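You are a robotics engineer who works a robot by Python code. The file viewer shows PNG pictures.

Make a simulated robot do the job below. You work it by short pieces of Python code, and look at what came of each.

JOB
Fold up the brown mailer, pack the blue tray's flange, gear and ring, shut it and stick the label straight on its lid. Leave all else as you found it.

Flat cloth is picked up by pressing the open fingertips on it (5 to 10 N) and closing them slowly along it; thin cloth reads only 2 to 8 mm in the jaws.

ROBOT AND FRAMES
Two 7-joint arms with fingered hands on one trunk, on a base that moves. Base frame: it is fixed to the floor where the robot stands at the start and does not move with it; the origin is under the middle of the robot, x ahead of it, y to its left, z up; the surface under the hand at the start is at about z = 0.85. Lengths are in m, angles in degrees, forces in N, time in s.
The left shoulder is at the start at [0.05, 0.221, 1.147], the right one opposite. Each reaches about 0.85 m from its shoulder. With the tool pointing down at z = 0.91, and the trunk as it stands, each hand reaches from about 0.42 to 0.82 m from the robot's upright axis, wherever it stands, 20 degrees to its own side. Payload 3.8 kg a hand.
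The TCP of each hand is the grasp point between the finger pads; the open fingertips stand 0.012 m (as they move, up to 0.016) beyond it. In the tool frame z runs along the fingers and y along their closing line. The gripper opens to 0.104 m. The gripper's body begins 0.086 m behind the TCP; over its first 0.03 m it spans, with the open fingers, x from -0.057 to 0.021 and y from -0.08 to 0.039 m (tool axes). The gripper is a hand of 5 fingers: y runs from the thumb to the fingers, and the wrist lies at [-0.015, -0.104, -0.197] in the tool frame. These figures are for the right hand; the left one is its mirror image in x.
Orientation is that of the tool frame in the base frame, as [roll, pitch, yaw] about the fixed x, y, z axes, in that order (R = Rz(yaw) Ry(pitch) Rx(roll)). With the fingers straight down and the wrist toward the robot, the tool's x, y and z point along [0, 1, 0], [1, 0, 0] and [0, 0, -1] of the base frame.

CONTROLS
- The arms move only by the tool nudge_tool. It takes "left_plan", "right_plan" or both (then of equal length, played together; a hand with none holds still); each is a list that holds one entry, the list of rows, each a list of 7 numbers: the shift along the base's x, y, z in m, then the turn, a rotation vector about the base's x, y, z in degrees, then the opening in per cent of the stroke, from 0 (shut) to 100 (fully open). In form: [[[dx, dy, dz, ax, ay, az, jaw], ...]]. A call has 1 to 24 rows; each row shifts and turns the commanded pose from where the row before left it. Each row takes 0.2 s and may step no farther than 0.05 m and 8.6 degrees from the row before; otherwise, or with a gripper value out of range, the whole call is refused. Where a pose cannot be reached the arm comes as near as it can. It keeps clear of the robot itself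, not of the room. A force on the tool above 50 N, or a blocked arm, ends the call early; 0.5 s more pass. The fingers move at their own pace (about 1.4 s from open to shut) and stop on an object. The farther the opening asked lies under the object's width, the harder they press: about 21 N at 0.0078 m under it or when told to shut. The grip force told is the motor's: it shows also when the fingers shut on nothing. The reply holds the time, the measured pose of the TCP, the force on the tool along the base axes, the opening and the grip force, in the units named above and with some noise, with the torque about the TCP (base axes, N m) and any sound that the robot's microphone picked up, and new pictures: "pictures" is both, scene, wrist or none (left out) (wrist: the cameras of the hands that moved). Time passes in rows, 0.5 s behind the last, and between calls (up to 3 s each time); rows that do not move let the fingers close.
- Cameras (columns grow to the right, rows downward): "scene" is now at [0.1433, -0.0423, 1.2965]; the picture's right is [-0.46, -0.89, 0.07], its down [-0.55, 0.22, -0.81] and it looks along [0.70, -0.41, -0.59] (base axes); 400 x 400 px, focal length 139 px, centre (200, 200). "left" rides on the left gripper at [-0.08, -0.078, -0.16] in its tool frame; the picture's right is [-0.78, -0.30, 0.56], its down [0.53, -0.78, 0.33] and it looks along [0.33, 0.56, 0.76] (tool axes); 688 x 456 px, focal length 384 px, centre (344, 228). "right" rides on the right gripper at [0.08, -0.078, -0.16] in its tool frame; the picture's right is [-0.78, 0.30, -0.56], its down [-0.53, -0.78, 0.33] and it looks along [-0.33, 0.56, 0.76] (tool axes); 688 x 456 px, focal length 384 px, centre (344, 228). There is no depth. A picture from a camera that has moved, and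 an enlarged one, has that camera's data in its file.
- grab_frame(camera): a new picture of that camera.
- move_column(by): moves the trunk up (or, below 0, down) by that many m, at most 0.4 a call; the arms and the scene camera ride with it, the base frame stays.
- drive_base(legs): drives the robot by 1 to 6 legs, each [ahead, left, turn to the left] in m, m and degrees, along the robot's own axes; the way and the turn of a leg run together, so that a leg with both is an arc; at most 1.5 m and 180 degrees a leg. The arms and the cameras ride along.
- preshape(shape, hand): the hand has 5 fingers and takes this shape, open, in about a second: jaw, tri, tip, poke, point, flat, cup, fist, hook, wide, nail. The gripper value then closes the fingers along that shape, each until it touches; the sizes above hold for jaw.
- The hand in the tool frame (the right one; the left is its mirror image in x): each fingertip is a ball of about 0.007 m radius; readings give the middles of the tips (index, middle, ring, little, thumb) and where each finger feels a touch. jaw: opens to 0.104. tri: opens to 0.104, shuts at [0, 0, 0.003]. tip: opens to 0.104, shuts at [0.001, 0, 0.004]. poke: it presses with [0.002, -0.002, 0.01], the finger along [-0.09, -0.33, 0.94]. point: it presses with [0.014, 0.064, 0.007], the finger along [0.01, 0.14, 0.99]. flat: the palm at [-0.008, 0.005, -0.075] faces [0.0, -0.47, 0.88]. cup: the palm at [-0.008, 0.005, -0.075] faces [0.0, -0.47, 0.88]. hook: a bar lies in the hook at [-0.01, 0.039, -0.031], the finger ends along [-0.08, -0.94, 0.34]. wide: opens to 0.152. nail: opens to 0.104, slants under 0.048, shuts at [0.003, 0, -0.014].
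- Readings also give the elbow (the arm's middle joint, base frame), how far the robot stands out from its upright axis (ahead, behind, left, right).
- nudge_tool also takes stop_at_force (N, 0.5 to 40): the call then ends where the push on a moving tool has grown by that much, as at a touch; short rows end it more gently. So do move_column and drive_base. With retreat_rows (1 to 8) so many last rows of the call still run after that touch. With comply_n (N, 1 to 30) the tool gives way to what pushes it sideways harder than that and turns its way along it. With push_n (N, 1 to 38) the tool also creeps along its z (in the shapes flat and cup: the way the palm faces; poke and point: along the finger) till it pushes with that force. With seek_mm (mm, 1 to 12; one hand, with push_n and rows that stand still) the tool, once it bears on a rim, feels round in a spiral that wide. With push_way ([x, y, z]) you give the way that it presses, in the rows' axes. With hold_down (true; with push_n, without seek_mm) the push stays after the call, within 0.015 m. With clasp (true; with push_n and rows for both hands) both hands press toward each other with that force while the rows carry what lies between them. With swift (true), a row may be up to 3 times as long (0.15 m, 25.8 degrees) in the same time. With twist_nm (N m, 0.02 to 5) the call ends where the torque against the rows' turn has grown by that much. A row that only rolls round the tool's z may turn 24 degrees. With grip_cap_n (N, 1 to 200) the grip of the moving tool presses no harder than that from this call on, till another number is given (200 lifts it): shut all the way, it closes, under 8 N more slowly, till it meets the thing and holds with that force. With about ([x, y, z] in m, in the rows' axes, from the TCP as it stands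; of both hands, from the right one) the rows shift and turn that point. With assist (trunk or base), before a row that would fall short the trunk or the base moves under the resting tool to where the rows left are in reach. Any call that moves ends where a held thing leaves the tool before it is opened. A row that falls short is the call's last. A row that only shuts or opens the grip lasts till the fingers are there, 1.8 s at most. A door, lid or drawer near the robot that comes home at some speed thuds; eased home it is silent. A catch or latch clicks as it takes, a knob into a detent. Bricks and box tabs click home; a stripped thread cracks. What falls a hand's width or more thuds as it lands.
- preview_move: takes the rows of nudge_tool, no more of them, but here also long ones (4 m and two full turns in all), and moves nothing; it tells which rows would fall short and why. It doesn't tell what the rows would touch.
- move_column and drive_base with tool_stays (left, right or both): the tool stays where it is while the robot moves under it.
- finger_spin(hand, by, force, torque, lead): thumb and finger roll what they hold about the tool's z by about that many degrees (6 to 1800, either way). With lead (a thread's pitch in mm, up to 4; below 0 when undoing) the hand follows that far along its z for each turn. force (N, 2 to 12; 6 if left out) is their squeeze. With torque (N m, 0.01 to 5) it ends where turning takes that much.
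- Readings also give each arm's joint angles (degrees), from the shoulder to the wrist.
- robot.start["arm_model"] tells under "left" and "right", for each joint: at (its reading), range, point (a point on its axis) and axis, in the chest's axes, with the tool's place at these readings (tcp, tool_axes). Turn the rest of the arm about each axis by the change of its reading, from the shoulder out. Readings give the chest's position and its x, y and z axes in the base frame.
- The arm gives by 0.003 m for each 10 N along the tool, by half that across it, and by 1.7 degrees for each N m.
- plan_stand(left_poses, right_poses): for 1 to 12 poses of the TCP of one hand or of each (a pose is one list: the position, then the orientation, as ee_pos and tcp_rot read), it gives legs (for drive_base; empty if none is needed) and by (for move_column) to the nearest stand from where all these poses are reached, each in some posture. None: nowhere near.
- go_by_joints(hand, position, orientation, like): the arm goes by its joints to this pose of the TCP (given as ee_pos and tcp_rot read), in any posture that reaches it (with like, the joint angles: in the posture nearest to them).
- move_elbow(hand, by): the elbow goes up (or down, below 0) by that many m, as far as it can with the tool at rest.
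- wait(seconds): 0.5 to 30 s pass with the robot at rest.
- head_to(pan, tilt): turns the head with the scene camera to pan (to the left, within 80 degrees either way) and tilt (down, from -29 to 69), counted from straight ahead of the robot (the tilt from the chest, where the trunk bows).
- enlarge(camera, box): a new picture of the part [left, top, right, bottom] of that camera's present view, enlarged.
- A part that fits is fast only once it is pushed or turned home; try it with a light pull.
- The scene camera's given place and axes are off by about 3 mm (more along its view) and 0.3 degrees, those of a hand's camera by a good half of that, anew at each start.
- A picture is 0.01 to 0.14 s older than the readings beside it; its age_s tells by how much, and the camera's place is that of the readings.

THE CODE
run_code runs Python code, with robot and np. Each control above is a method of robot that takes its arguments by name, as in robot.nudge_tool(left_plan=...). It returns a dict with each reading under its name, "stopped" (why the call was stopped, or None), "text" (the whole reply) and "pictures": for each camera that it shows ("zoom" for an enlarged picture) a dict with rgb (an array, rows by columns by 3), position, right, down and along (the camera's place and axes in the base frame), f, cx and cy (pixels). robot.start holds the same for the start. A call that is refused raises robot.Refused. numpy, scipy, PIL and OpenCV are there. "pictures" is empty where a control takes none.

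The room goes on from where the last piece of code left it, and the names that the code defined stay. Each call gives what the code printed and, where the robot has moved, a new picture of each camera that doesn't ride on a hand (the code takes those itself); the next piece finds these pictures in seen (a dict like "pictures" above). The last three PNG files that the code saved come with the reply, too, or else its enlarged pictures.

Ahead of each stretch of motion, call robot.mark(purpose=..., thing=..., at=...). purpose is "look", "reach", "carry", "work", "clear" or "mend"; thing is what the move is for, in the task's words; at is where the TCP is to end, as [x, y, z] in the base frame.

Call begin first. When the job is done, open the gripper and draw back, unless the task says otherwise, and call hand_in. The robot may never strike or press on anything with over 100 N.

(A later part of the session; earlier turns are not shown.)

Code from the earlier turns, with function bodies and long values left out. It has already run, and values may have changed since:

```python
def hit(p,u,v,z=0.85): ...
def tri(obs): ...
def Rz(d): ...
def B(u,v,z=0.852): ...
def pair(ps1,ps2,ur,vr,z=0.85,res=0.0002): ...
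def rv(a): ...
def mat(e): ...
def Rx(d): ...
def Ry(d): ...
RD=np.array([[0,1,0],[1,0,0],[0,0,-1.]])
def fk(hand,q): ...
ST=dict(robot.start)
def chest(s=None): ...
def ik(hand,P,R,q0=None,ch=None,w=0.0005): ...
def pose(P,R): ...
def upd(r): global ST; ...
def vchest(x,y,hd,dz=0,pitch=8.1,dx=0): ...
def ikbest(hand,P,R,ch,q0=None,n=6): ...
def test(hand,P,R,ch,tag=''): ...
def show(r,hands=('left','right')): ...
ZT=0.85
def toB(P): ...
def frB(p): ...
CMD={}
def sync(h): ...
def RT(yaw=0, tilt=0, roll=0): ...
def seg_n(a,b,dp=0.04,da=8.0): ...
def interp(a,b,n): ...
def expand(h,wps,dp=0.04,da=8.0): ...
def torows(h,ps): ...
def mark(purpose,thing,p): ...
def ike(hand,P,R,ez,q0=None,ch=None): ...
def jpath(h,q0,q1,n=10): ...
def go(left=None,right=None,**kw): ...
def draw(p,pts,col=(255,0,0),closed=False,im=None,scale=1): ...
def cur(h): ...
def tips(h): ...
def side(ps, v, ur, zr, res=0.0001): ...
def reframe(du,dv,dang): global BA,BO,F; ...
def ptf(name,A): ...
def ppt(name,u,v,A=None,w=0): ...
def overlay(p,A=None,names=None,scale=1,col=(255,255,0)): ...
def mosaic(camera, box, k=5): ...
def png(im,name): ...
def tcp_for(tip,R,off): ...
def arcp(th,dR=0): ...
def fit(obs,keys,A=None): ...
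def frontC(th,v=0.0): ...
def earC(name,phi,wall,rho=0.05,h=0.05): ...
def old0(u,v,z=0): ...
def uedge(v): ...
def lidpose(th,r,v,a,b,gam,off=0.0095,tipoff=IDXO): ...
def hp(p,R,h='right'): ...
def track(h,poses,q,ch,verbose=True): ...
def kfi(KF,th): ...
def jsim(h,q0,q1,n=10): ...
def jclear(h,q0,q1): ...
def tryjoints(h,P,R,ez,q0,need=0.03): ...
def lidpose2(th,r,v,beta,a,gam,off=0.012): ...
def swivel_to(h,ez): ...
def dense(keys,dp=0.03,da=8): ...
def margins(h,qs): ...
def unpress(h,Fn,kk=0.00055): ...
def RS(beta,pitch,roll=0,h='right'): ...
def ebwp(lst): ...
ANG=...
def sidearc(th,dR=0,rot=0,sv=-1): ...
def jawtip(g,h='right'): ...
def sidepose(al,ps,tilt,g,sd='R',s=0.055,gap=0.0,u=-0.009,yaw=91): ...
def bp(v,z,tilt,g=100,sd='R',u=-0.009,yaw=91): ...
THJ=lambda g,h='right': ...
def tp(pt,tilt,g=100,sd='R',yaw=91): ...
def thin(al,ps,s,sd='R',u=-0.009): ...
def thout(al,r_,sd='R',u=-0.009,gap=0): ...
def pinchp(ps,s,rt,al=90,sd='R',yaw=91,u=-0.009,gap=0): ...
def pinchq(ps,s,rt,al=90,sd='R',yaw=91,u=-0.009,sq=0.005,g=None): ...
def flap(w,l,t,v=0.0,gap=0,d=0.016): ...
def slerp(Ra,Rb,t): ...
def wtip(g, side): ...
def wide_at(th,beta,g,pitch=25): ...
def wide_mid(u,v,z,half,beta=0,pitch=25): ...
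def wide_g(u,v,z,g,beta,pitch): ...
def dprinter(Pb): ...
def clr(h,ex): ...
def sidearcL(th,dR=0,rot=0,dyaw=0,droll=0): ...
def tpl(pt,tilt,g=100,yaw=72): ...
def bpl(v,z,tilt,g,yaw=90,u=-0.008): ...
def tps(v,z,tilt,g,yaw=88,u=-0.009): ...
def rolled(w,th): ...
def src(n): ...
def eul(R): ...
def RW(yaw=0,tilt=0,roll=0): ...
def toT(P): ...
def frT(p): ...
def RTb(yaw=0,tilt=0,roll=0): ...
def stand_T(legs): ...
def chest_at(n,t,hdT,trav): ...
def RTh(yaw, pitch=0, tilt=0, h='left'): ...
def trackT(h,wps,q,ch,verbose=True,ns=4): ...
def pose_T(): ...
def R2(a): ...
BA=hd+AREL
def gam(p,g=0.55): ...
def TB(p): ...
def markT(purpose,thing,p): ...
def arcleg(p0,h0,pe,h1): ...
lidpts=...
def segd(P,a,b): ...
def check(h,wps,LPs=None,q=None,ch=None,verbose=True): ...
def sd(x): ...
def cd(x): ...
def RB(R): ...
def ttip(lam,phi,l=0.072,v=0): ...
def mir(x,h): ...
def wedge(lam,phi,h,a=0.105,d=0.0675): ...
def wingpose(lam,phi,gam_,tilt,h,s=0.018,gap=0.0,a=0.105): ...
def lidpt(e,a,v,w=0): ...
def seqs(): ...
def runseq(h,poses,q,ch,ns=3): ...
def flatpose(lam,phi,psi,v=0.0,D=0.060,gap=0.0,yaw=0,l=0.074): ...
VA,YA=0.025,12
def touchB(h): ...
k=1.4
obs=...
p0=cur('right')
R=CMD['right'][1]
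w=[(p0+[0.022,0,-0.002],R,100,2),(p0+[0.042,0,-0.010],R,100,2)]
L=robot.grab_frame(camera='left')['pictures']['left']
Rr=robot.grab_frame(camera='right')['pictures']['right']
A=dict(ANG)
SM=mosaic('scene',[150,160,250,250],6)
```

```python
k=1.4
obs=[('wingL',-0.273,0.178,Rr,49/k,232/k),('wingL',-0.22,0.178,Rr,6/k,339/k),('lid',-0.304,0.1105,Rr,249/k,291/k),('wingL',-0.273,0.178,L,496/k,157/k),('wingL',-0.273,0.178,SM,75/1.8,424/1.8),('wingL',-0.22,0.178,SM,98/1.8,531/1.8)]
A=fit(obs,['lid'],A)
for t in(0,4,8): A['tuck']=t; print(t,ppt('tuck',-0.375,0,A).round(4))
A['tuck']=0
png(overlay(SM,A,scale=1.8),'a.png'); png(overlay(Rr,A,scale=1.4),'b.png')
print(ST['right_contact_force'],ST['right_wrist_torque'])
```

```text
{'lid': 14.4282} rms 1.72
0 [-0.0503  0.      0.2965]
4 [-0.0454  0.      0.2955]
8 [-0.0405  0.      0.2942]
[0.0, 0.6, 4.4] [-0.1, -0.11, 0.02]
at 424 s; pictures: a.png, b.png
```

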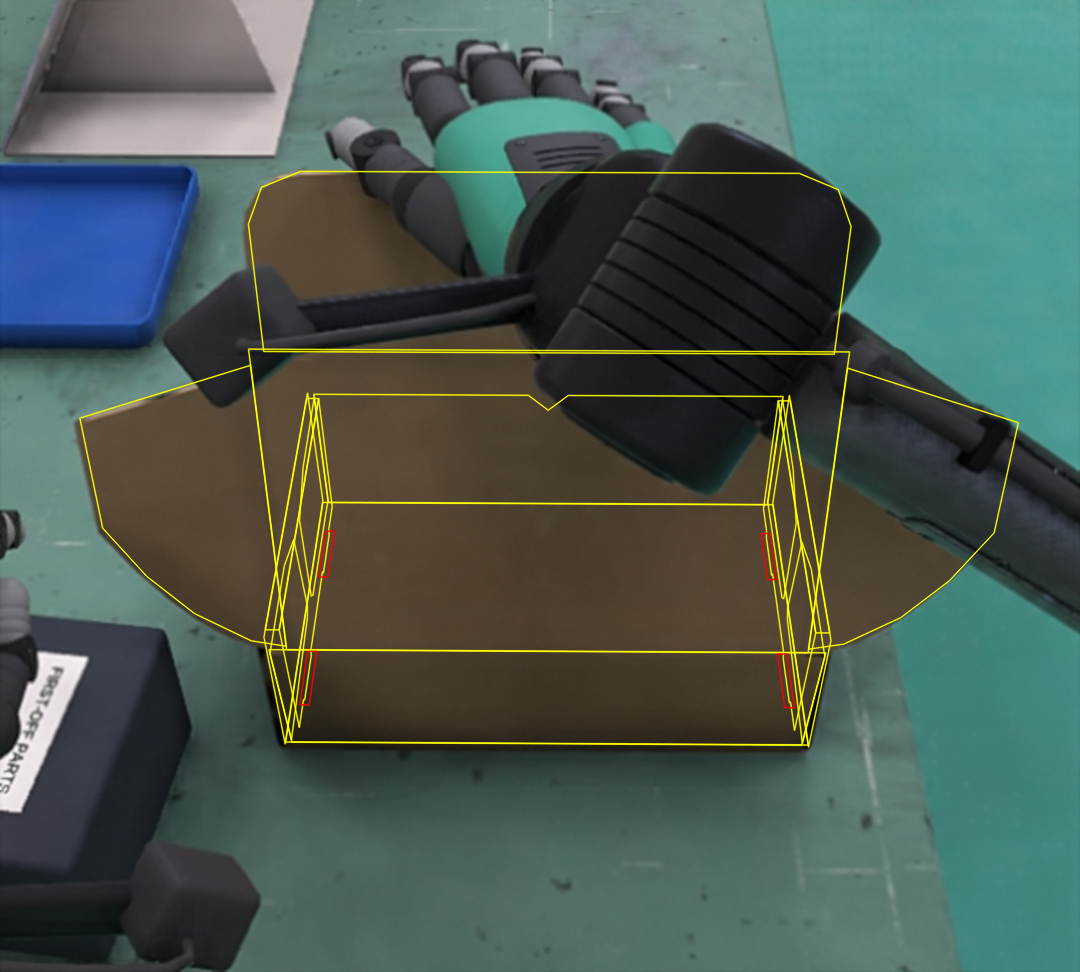

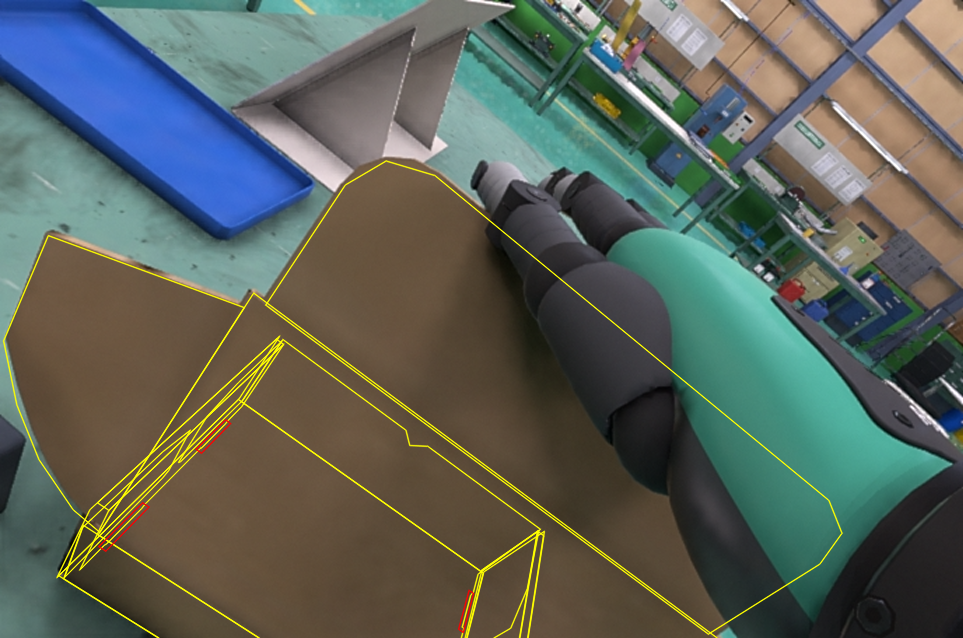

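```python
PTL=np.array([-0.0139,0.0639,-0.0008])
def ptip(tip,R): return (tcp_for(tip,R,PTL),R,100)
w=[ptip([-0.088,0.208,0.232],RT(-15,-20))+(4,),ptip([-0.04,0.17,0.24],RT(-55,-15))+(5,),ptip([-0.044,0.114,0.212],RT(-80,-15))+(3,),ptip([-0.0545,0.109,0.205],RT(-80,-15))+(2,)]
LP=lidpts(A); check('left',w)
PM=np.array([[0.014,0.064,0,.0075],[0.013,0.061,-0.025,.009],[0.012,0.055,-0.05,.009],[0.019,0.0316,-0.027,.008],[0.018,0.012,-0.025,.011],[0.012,-0.02,-0.045,.014],[0.005,-0.04,-0.085,.018],[-0.008,0.032,-0.035,.009],[-0.009,0.005,-0.032,.009],[-0.028,0.028,-0.04,.009],[-0.045,0.02,-0.05,.009]])
def hclr(h,wps,M,LPs):
    out=[]
    for P,R,j in expand(h,wps):
        pts=toB(P)+np.array([mir(m[:3],h) for m in M])@RB(R).T
        d=np.array([np.linalg.norm(LPs-x,axis=1).min() for x in pts])-M[:,3]; out.append((round(float(d.min()),3),int(d.argmin())))
    return out
print(hclr('left',w,PM,LP))
r=go(left=w,preview=True)
if 'every row is in reach' in r['text']:
    mark('reach','mailer lid',w[-1][0])
    r=go(left=w); print(touchB('left')); show(r,['right'])
    L=robot.grab_frame(camera='left')['pictures']['left']; Rr=robot.grab_frame(camera='right')['pictures']['right']
    png(overlay(L,A,scale=1.4),'a.png'); png(overlay(Rr,A,scale=1.4),'b.png')
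```

```text
left ikerr 0.0 upper/fore/cam-lid [0.339 0.163 0.149] printer 0.21 elbow z 0.328 margins [90. 58. 90.  4. 55. 43. 85.] q end [ 54.  46. -48.  78. 109. -70. -65.]
[(0.032, 0), (0.031, 0), (0.035, 0), (0.044, 0), (0.037, 0), (0.034, 0), (0.033, 0), (0.035, 0), (0.036, 0), (0.039, 0), (0.029, 0), (0.02, 0), (0.014, 0), (0.012, 0), (0.007, 1), (0.001, 1)]
16 rows; preview: every row is in reach
left fingertips at the last pose, as now bent (base frame): [[0.694, 0.103, 1.051], [0.775, 0.076, 1.09], [0.778, 0.06, 1.094], [0.779, 0.048, 1.097], [0.732, 0.104, 1.069]]
t 427.6 stopped: None
  >> left joints allow a turn about the tool's z of: [110.0, -220.0]
  >> stops so far: 1
left box [-0.0504  0.1704  0.1853] F(box) [-0.2  0.3 -0.2] w 0.0 g 0.1 point q [54.7, 46.2, -49.9, 78.1, 109.3, -69.8, -64.9] elb [-0.38  0.42  0.33]
    left joints allow a turn about the tool's z of [110.0, -220.0]
    idx [-0.0531  0.1082  0.2013] thumb [-0.0626  0.1448  0.2192]
    left cmd-meas mm [-1.1  1.6  2.4] deg 0.1
[array([-0.0538,  0.1488,  0.1861]), array([-0.0387,  0.1515,  0.1872]), None, None, array([-0.0537,  0.197 ,  0.1744])]
t 427.6 stopped: None
  >> left joints allow a turn about the tool's z of: [110.0, -220.0]
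  >> stops so far: 1
right box [-0.0609  0.0233  0.234 ] F(box) [-0.6  0.4  3.1] w 0.096 g 0.1 flat q [43.8, 22.4, -54.1, 113.8, 5.5, -76.7, 52.8] elb [-0.36 -0.31  0.25]
    right_touch [None, None, None, None, [0.036, 0.0385, -0.0495]]
    idx [0.0149 0.0491 0.2947] thumb [-0.0356  0.0675  0.3011]
at 428 s; pictures: scene, a.png, b.png
```

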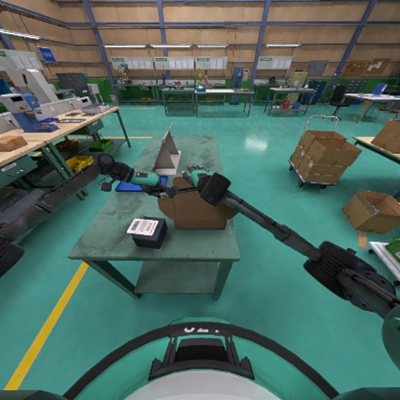

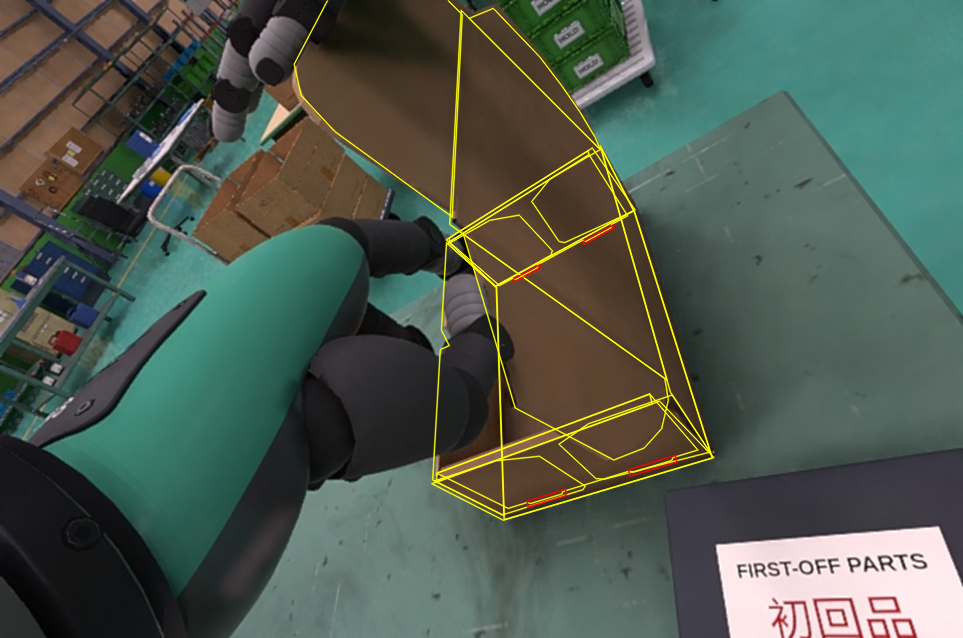

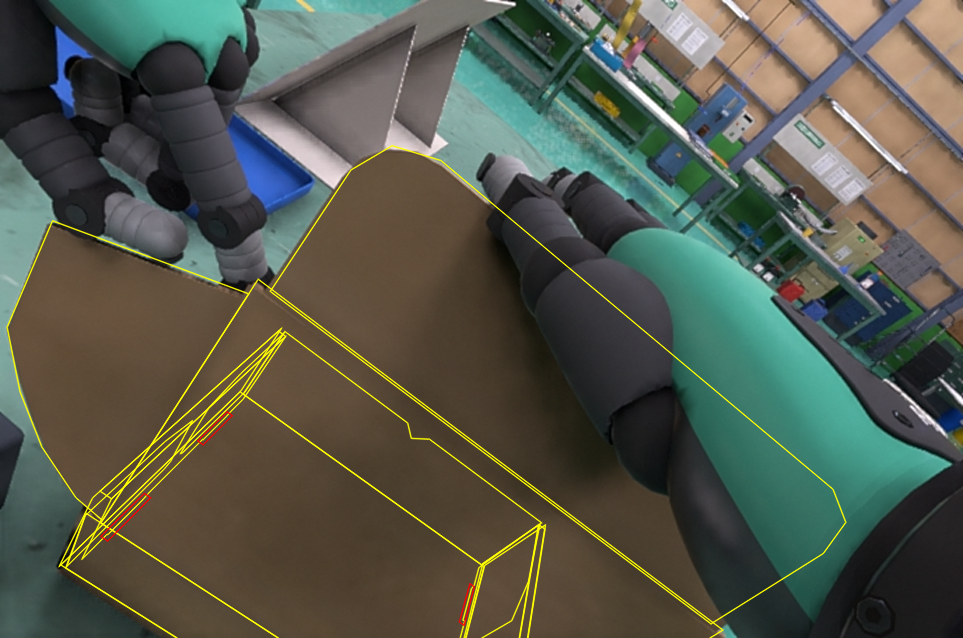

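```python
_upd=upd
def upd(r):
    for h in('left','right'):
        if h+'_ee_pos' in r: ST.pop(h+'_touch',None)
    return _upd(r)
CT=np.array([0.036,0.0385,-0.0495])
def RFl(psi): return Rz(BA)@Ry(psi-90)@Rz(YA)@Ry(-28)@RD
def thpose(lam,phi,psi,l=0.072,c=CT,v=0.059): return tcp_for(ttip(lam,phi,l,v=v),RFl(psi),c),RFl(psi),100
print(cur('right'),thpose(8.9,0,97))
w=[thpose(9.3,4,97,0.068)+(1,),thpose(9.5,18,98,0.068)+(2,),thpose(9.5,34,101,0.068)+(2,),thpose(9.5,50,105,0.068)+(2,)]
mark('work','mailer tuck flap',w[-1][0])
r=go(right=w,stop_at_force=25); show(r,['left']); print(touchB('right'),touchB('left'))
L=robot.grab_frame(camera='left')['pictures']['left']; Rr=robot.grab_frame(camera='right')['pictures']['right']
A.update(lid=15,tuck=50)
png(overlay(L,A,scale=1.4),'a.png'); png(overlay(Rr,A,scale=1.4),'b.png')
```

```text
[-0.06172235  0.02545466  0.2356    ] (array([-0.06085034,  0.02155067,  0.23538892]), array([[ 0.99955553, -0.02379574,  0.01795846],
       [-0.01570752, -0.9323708 , -0.36116197],
       [ 0.02533806,  0.36071936, -0.93233016]]), 100)
t 430.5 stopped: None
  >> right joints allow a turn about the tool's z of: [80.0, -140.0]
  >> stops so far: 1
right box [-0.0192  0.0196  0.1992] F(box) [-0.4  3.1  4. ] w 0.096 g 0.0 flat q [47.8, 18.0, -52.2, 98.6, 15.2, -74.5, 46.4] elb [-0.34 -0.29  0.26]
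    right_touch [None, None, None, None, [0.0336, 0.0404, -0.0489]]
    right joints allow a turn about the tool's z of [80.0, -140.0]
    idx [0.0652 0.0473 0.2461] thumb [0.0179 0.0634 0.258 ]
    right cmd-meas mm [-1.1  1.9  1.4] deg 0.4
t 430.5 stopped: None
  >> right joints allow a turn about the tool's z of: [80.0, -140.0]
  >> stops so far: 1
left box [-0.05    0.1729  0.1865] F(box) [ 0.7 -0.2 -0.3] w 0.0959 g 0.0 point q [54.6, 46.3, -49.9, 78.2, 109.3, -69.8, -64.8] elb [-0.38  0.42  0.33]
    left_touch [[-0.0213, 0.0577, -0.0175], None, None, None, None]
    idx [-0.0516  0.1112  0.2022] thumb [-0.0622  0.1473  0.2204]
[None, None, None, None, array([0.0024, 0.0555, 0.2575])] [array([-0.0619,  0.1187,  0.2183]), None, None, None, None]
at 431 s; pictures: scene, a.png, b.png
```

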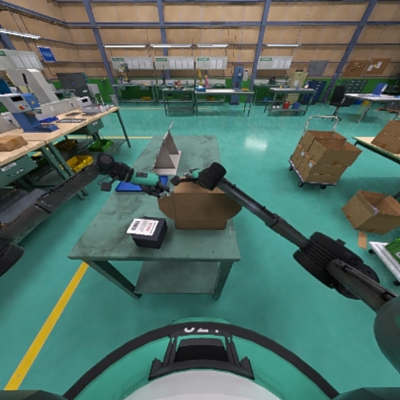

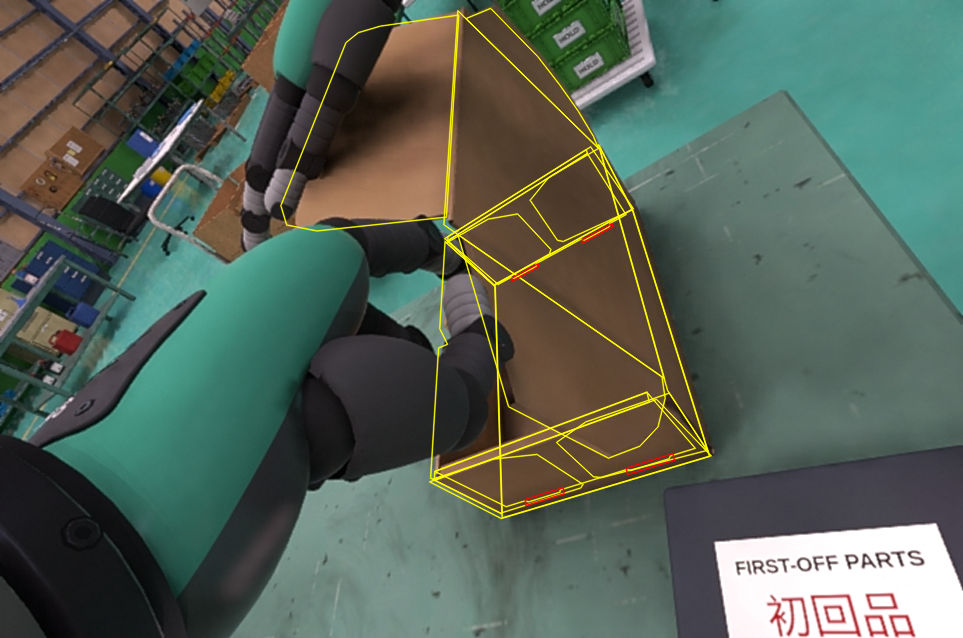

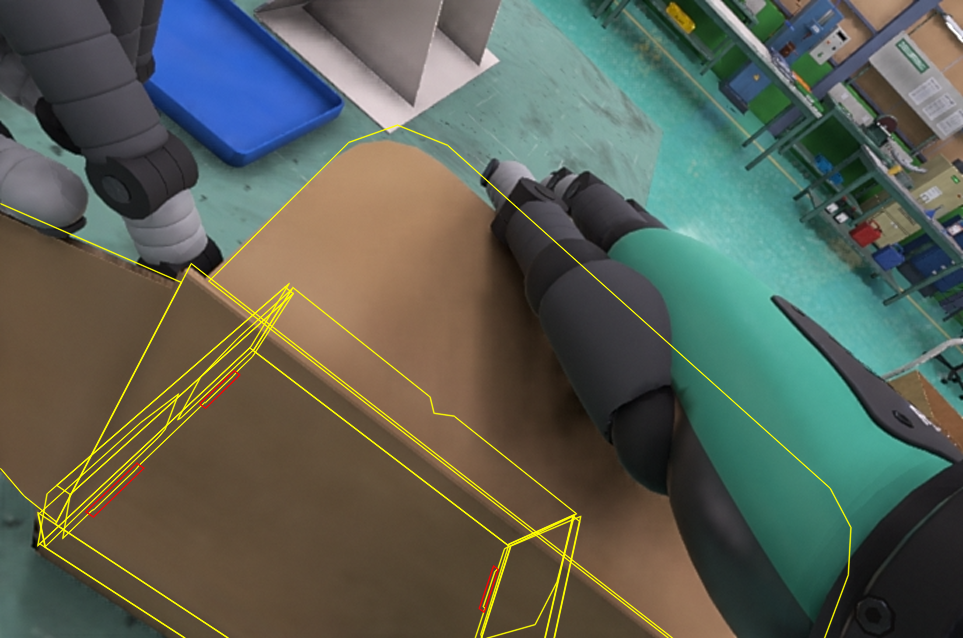

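```python
def RK(lean,roll,h):
    s=1 if h=='right' else -1
    return Rz(BA)@Rx(s*lean)@Rz(s*roll)@RD
print(RB(RK(30,0,'right'))[:,2],RB(RK(30,0,'left'))[:,2])
CT=np.array([0.0336,0.0404,-0.0489])
wr=[thpose(l,f,s_,0.070,CT,0.0555)+(n,) for l,f,s_,n in((7,72,112,2),(4,90,122,2),(3,105,132,2),(3,118,141,2),(3,130,150,2))]
Rl=RK(20,42,'left'); pl=np.array([-0.08,0.155,0.18])-0.075*RB(Rl)[:,2]
wl=[(cur('left')+[0.004,0.018,0.035],slerp(CMD['left'][1],Rl,0.2),100,3),(pl,Rl,100,7)]
A2=dict(A); A2.update(lid=10,tuck=90); LP=lidpts(A2)
print(hclr('left',wl,PM,LP)); check('left',wl); check('right',wr)
r=go(left=wl,right=wr,preview=True)
if 'every row is in reach' in r['text']:
    mark('work','mailer tuck flap',wr[-1][0])
    r=go(left=wl,right=wr); print(touchB('right'),touchB('left'))
    L=robot.grab_frame(camera='left')['pictures']['left']; Rr=robot.grab_frame(camera='right')['pictures']['right']
    A.update(lid=8.5,tuck=130)
    png(overlay(L,A,scale=1.4),'a.png'); png(overlay(Rr,A,scale=1.4),'b.png')
```

```text
[ 2.85818997e-18  5.00000000e-01 -8.66025404e-01] [-2.85818997e-18 -5.00000000e-01 -8.66025404e-01]
[(0.005, 0), (0.009, 0), (0.02, 0), (0.022, 0), (0.025, 0), (0.029, 0), (0.032, 0), (0.036, 0), (0.04, 0), (0.044, 0)]
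left ikerr 0.0 upper/fore/cam-lid [0.348 0.175 0.155] printer 0.231 elbow z 0.335 margins [114.  71.  97.  40.  54.  46. 110.] q end [ 53.  64. -50. 104.  99. -51. -11.]
right ikerr 0.0 upper/fore/cam-lid [0.191 0.081 0.084] printer 0.303 elbow z 0.263 margins [114.  30.  95.  47. 119.  17. 126.] q end [ 54.   7. -44.  73.  45. -98.  38.]
10 rows; preview: every row is in reach
left fingertips at the last pose, as now bent (base frame): [[0.713, 0.086, 1.116], [0.798, 0.104, 1.149], [0.81, 0.093, 1.149], [0.818, 0.083, 1.149], [0.744, 0.105, 1.135]]
right fingertips at the last pose, as now bent (base frame): [[0.617, 0.054, 0.971], [0.597, 0.051, 0.957], [0.574, 0.058, 0.962], [0.55, 0.077, 0.978], [0.64, 0.074, 1.014]]
t 433.0 stopped: None
  >> left joints allow a turn about the tool's z of: [150.0, -180.0]
  >> right joints allow a turn about the tool's z of: [70.0, -80.0]
  >> stops so far: 1
left box [-0.0791  0.1803  0.2482] F(box) [-0.8 -0.3  1.4] w 0.0 g 0.1 point q [53.4, 64.4, -50.4, 104.1, 99.3, -50.8, -11.2] elb [-0.44  0.48  0.37]
    left joints allow a turn about the tool's z of [150.0, -180.0]
    idx [-0.0419  0.1319  0.2655] thumb [-0.0671  0.1582  0.2845]
right box [-0.081   0.0159  0.1485] F(box) [ 1.1 -1.5  1.3] w 0.096 g 0.1 flat q [57.6, 9.4, -50.4, 71.7, 51.0, -95.0, 39.5] elb [-0.3  -0.25  0.3 ]
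    right_touch [None, None, None, None, [0.0284, 0.0178, -0.0602]]
    right joints allow a turn about the tool's z of [70.0, -80.0]
    idx [0.0118 0.0436 0.122 ] thumb [-0.0112  0.0579  0.1646]
    left cmd-meas mm [-0.9  0.4  2.3] deg 0.4
    right cmd-meas mm [-1.1  4.   4.2] deg 0.5
[None, None, None, None, array([-0.0368,  0.0417,  0.1947])] []
at 433 s; pictures: scene, a.png, b.png
```

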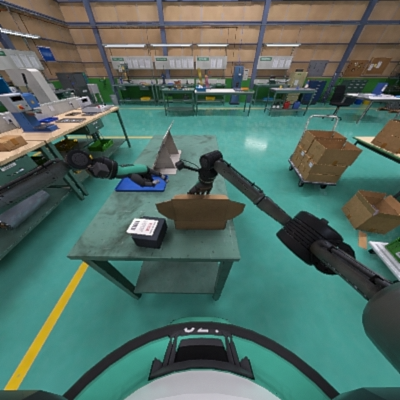

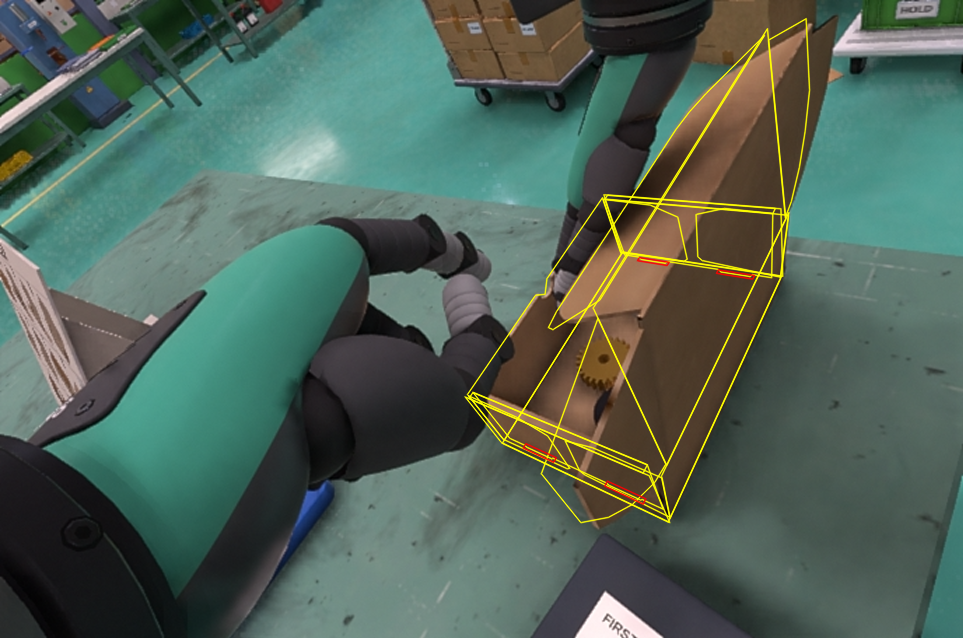

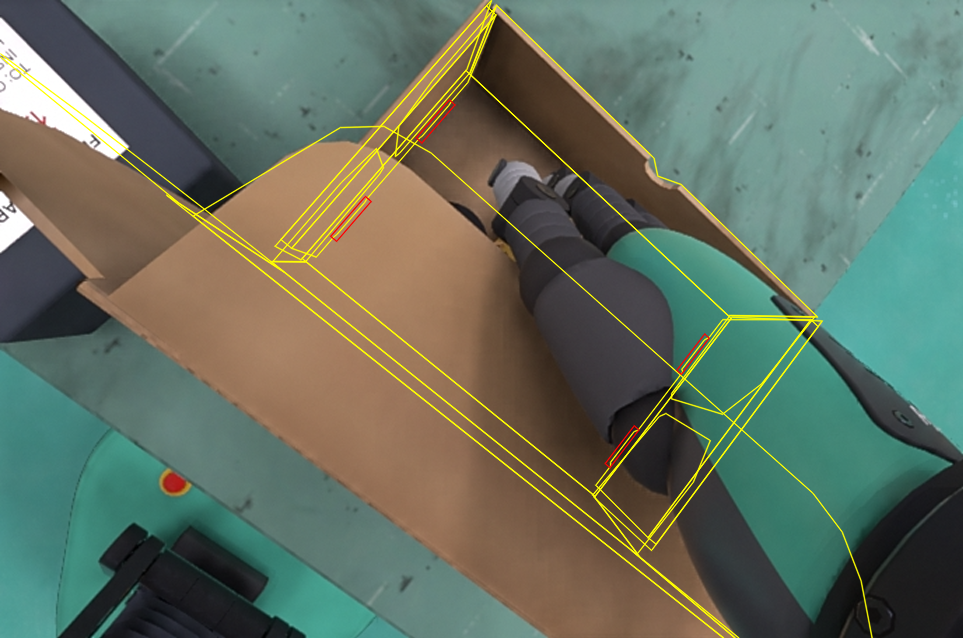

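```python
k=1.4
obs=[('lid',-0.304,0.1105,L,637/k,316/k),('wingL',-0.273,0.178,L,578/k,477/k),('wingL',-0.22,0.178,L,598/k,527/k),('lid',-0.304,0.1105,Rr,80/k,286/k),('wingR',-0.273,-0.178,L,837/k,17/k),('tuck',-0.369,0.099,L,562/k,319/k),('tuck',-0.369,0.099,Rr,345/k,141/k)]
A=fit(obs,['lid','tuck'],A); print(ppt('tuck',-0.375,0,A),ppt('tuck',-0.303,0,A))
png(overlay(L,A,scale=1.4),'a.png'); png(overlay(Rr,A,scale=1.4),'b.png')
```

```text
{'lid': 0.0112, 'tuck': 124.2843} rms 3.86
[-0.03553557  0.          0.19178105] [-0.09863241  0.          0.2264623 ]
at 433 s; pictures: a.png, b.png
```

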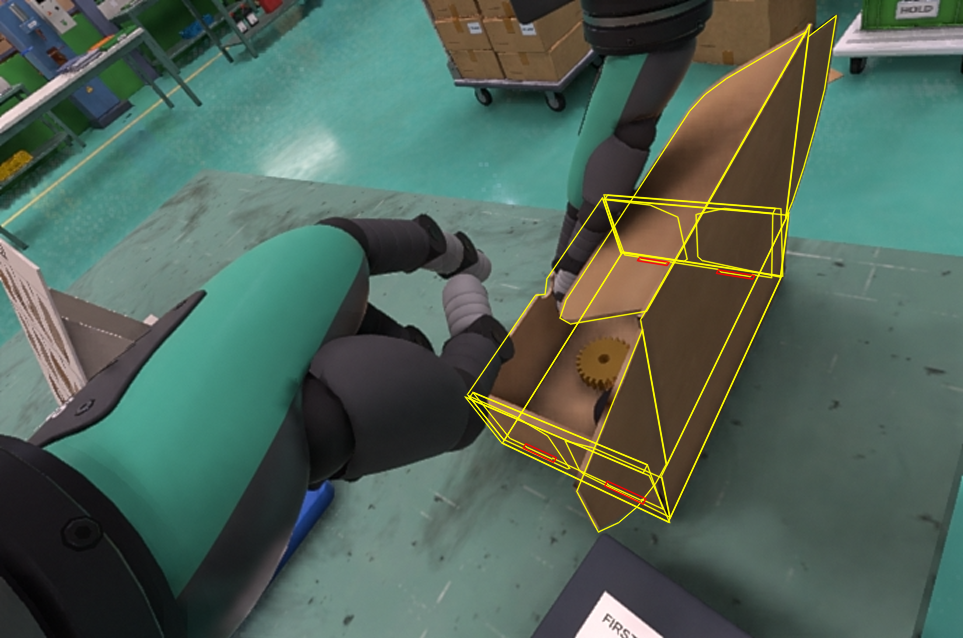

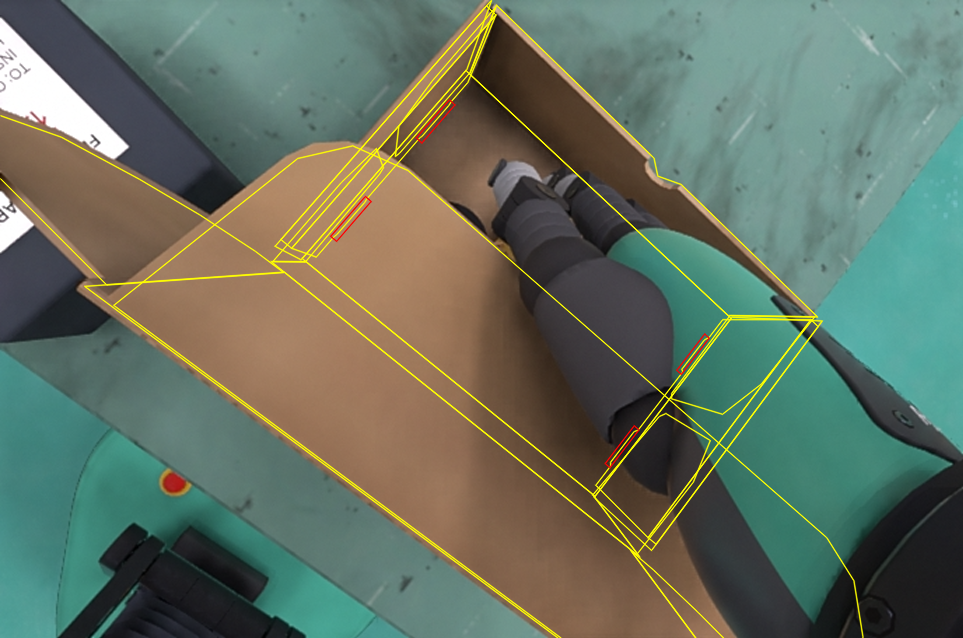

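```python
FM=np.array([[0.012,0.096,-0.025,.008],[-0.01,0.106,-0.018,.008],[-0.032,0.098,-0.024,.008],[-0.054,0.073,-0.033,.008],[0.04,0.056,-0.047,.008],[0.036,0.036,-0.056,.01],[0.028,0.013,-0.07,.013],[0.015,-0.02,-0.09,.018],[0.0,0.06,-0.048,.009],[-0.03,0.06,-0.048,.009],[0,0.02,-0.08,.014],[-0.04,0.02,-0.08,.014],[-0.02,-0.03,-0.11,.02],[-0.015,-0.06,-0.14,.04]])
R0=CMD['right'][1]; p0=cur('right'); Rr_=RK(20,42,'right'); pr=np.array([-0.08,-0.155,0.18])-0.075*RB(Rr_)[:,2]
wr=[(p0+[0.018,0,0.018],R0,100,2),(p0+[0.036,-0.01,0.058],R0,100,2),(np.array([-0.045,-0.085,0.25]),slerp(R0,Rr_,0.45),100,4),(pr,Rr_,100,4)]
A2=dict(A); A2.update(lid=1,tuck=62); LP=lidpts(A2)
print(hclr('right',wr,FM,LP)); check('right',wr)
r=go(right=wr,preview=True)
if 'every row is in reach' in r['text']:
    mark('reach','mailer wings',[-0.09,-0.155,0.18])
    r=go(right=wr)
    r=robot.preshape(shape='tri',hand='right'); upd(r); r=robot.preshape(shape='tri',hand='left'); show(r)
    L=robot.grab_frame(camera='left')['pictures']['left']; Rr=robot.grab_frame(camera='right')['pictures']['right']
    png(overlay(L,A2,scale=1.4),'a.png'); png(overlay(Rr,A2,scale=1.4),'b.png')
```

```text
[(-0.018, 12), (-0.012, 7), (-0.001, 7), (0.021, 7), (0.021, 6), (0.025, 6), (0.03, 5), (0.038, 5), (0.034, 4), (0.035, 4), (0.037, 0), (0.041, 0)]
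right ikerr 0.0 upper/fore/cam-lid [0.172 0.063 0.059] printer 0.313 elbow z 0.269 margins [ 95.  29.  97.  39.  84.  17. 133.] q end [ 29.  44. -13. 105.  80. -73. -11.]
12 rows; preview: every row is in reach
right fingertips at the last pose, as now bent (base frame): [[0.46, 0.118, 1.144], [0.448, 0.097, 1.135], [0.425, 0.094, 1.132], [0.392, 0.105, 1.13], [0.456, 0.165, 1.162]]
t 436.0 stopped: None
  >> right joints allow a turn about the tool's z of: [180.0, -150.0]
  >> stops so far: 1
right box [-0.0769 -0.184   0.2479] F(box) [ 0.5 -0.8  0.6] w 0.096 g 0.0 flat q [31.3, 48.5, -17.6, 104.8, 82.5, -68.6, -10.9] elb [-0.43 -0.43  0.28]
    right joints allow a turn about the tool's z of [180.0, -150.0]
    idx [-0.0141 -0.1228  0.2968] thumb [-0.0623 -0.1351  0.3154]
    right cmd-meas mm [-3.1  3.4  2.6] deg 0.6
t 437.8 stopped: None
  >> stops so far: 1
left box [-0.0778  0.1805  0.249 ] F(box) [-0.1  0.2 -0.3] w 0.0964 g 0.0 tri q [53.5, 64.3, -50.4, 104.0, 99.3, -50.8, -11.3] elb [-0.44  0.48  0.37]
    idx [-0.0399  0.1358  0.2614] thumb [-0.1199  0.2147  0.2343]
right box [-0.0764 -0.1813  0.2478] F(box) [-0.1  0.6  0.4] w 0.0971 g 0.1 tri q [31.4, 48.3, -17.7, 104.6, 82.4, -68.7, -10.7] elb [-0.43 -0.43  0.29]
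    idx [-0.0387 -0.1372  0.2604] thumb [-0.1215 -0.2182  0.2317]
at 438 s; pictures: scene, a.png, b.png
```

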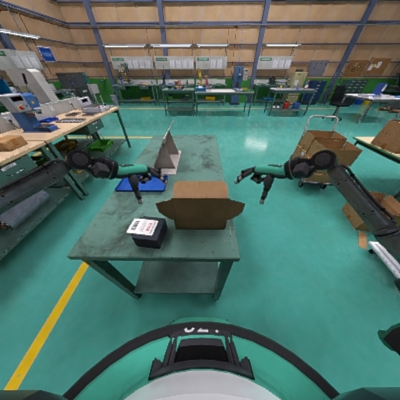

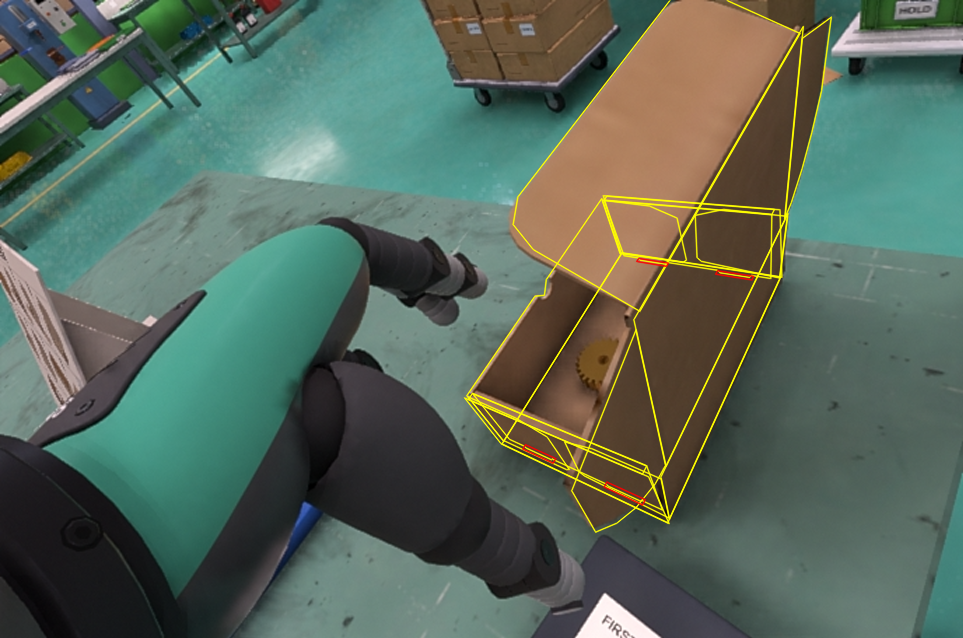

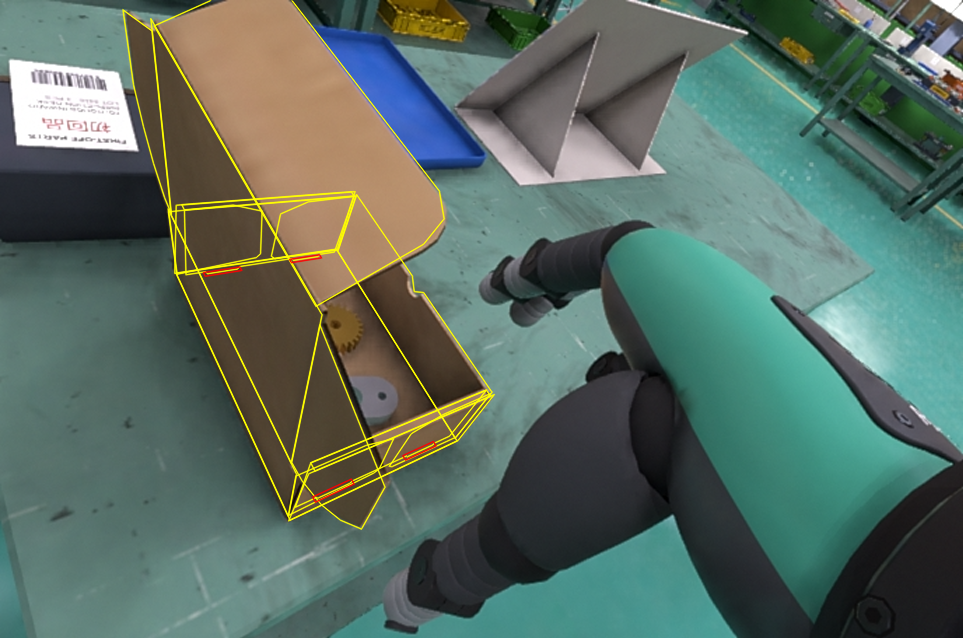

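```python
ML=mosaic('left',[320,0,620,390],3); MR=mosaic('right',[70,0,370,390],3)
png(gam(ML,0.65),'a.png'); png(gam(MR,0.65),'b.png')
```

```text
at 443 s; pictures: a.png, b.png
```

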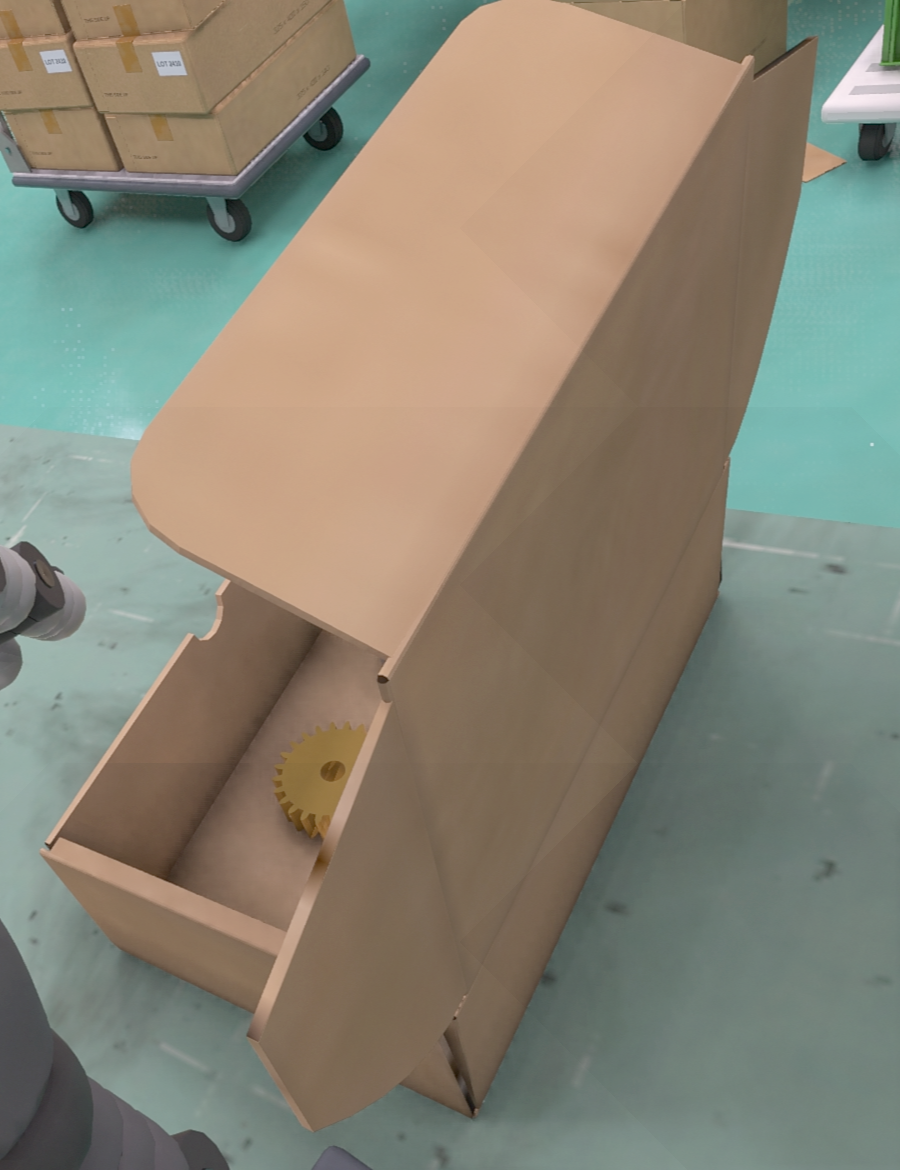

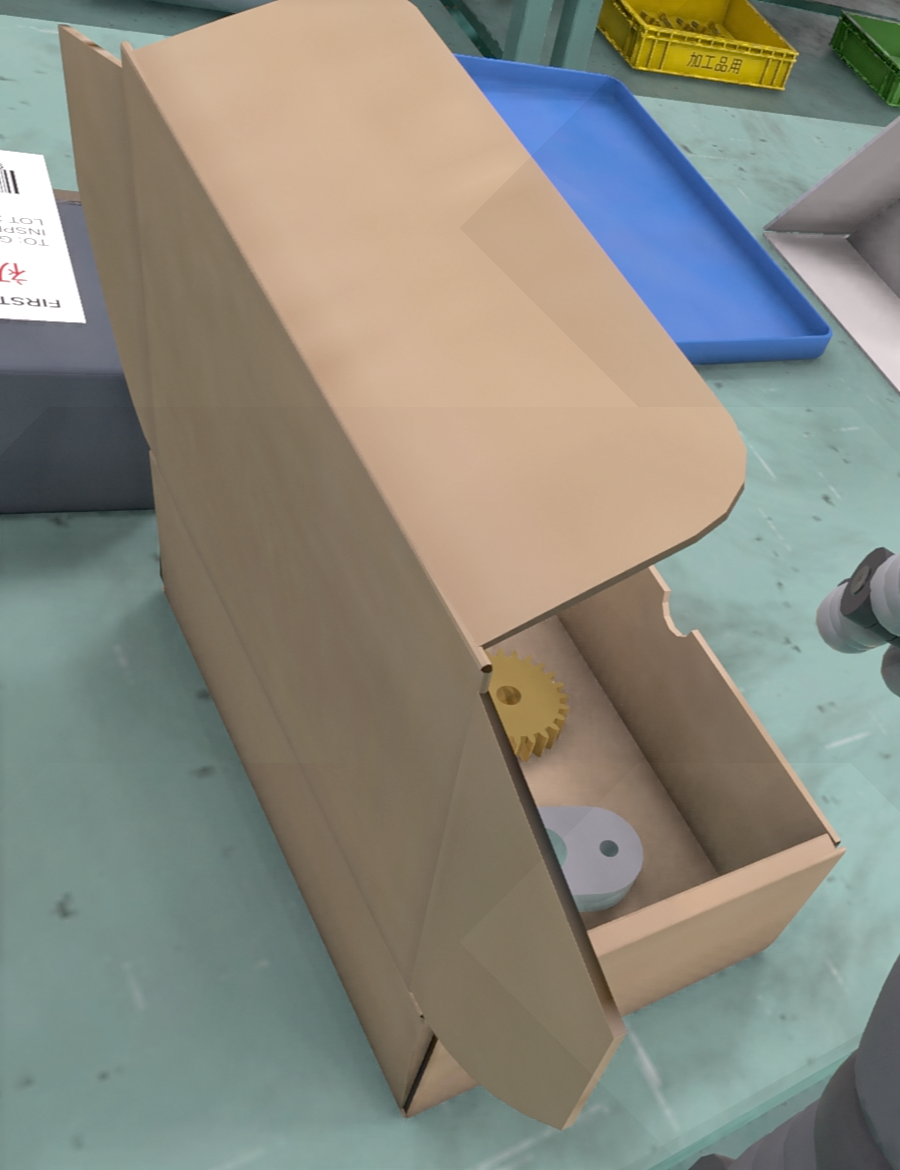

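```python
pp={'lidL':((383,680),(124,46)),'lidR':((749,59),(487,668)),'wL':((254,1038),(63,26)),'wR':((815,38),(620,1035)),'notchL':((192,636),(666,591)),'notchR':((219,594),(694,632)),'bwL':((457,1018),(152,452)),'bwR':((728,460),(423,1016)),'bbL':((475,1113),(163,587)),'bbR':((719,592),(405,1112))}
for k_,(a,b) in pp.items():
    X,e=tri([(ML,*a),(MR,*b)]); print(k_,toB(X).round(4),np.round(e,4))
for nm,p,uv,z in(('frontL top',ML,(48,843),0.078),('wallL outer top front',ML,(43,853),0.078),('wallL inner top',ML,(284,932),0.079),('wallL inner top f',ML,(60,838),0.079),('frontR top',MR,(838,841),0.078),('wallR inner top',MR,(590,931),0.079),('wallR inner top f',MR,(828,835),0.079),('wallR outer top',MR,(845,851),0.078),('wL low',ML,(312,1130),0.143),('wR low',MR,(567,1128),0.143)):
    print(nm,toB(hit(p,*uv,ZT+z)).round(4))
```

```text
lidL [-0.0933  0.1094  0.2275] [0.0008 0.0008]
lidR [-0.0938 -0.1094  0.228 ] [0.0004 0.0004]
wL [-0.0911  0.176   0.1971] [0.0007 0.0007]
wR [-0.0922 -0.177   0.1973] [0. 0.]
notchL [0.0745 0.0102 0.0795] [0.0001 0.0001]
notchR [ 0.0746 -0.0127  0.0798] [0.0004 0.0004]
bwL [-0.0842  0.116   0.0791] [0.0003 0.0003]
bwR [-0.0846 -0.1176  0.0786] [0.0002 0.0002]
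bbL [-0.0787  0.1184  0.0043] [0.0007 0.0007]
bbR [-0.0795 -0.1201  0.0045] [0.0002 0.0002]
frontL top [0.0771 0.1145 0.078 ]
wallL outer top front [0.0764 0.1189 0.078 ]
wallL inner top [-0.0245  0.1119  0.079 ]
wallL inner top f [0.0728 0.1113 0.079 ]
frontR top [ 0.0761 -0.1172  0.078 ]
wallR inner top [-0.0283 -0.1133  0.079 ]
wallR inner top f [ 0.073  -0.1139  0.079 ]
wallR outer top [ 0.0762 -0.1218  0.078 ]
wL low [-0.087   0.1755  0.143 ]
wR low [-0.0881 -0.177   0.143 ]
at 443 s; pictures: none, as the robot has not moved
```

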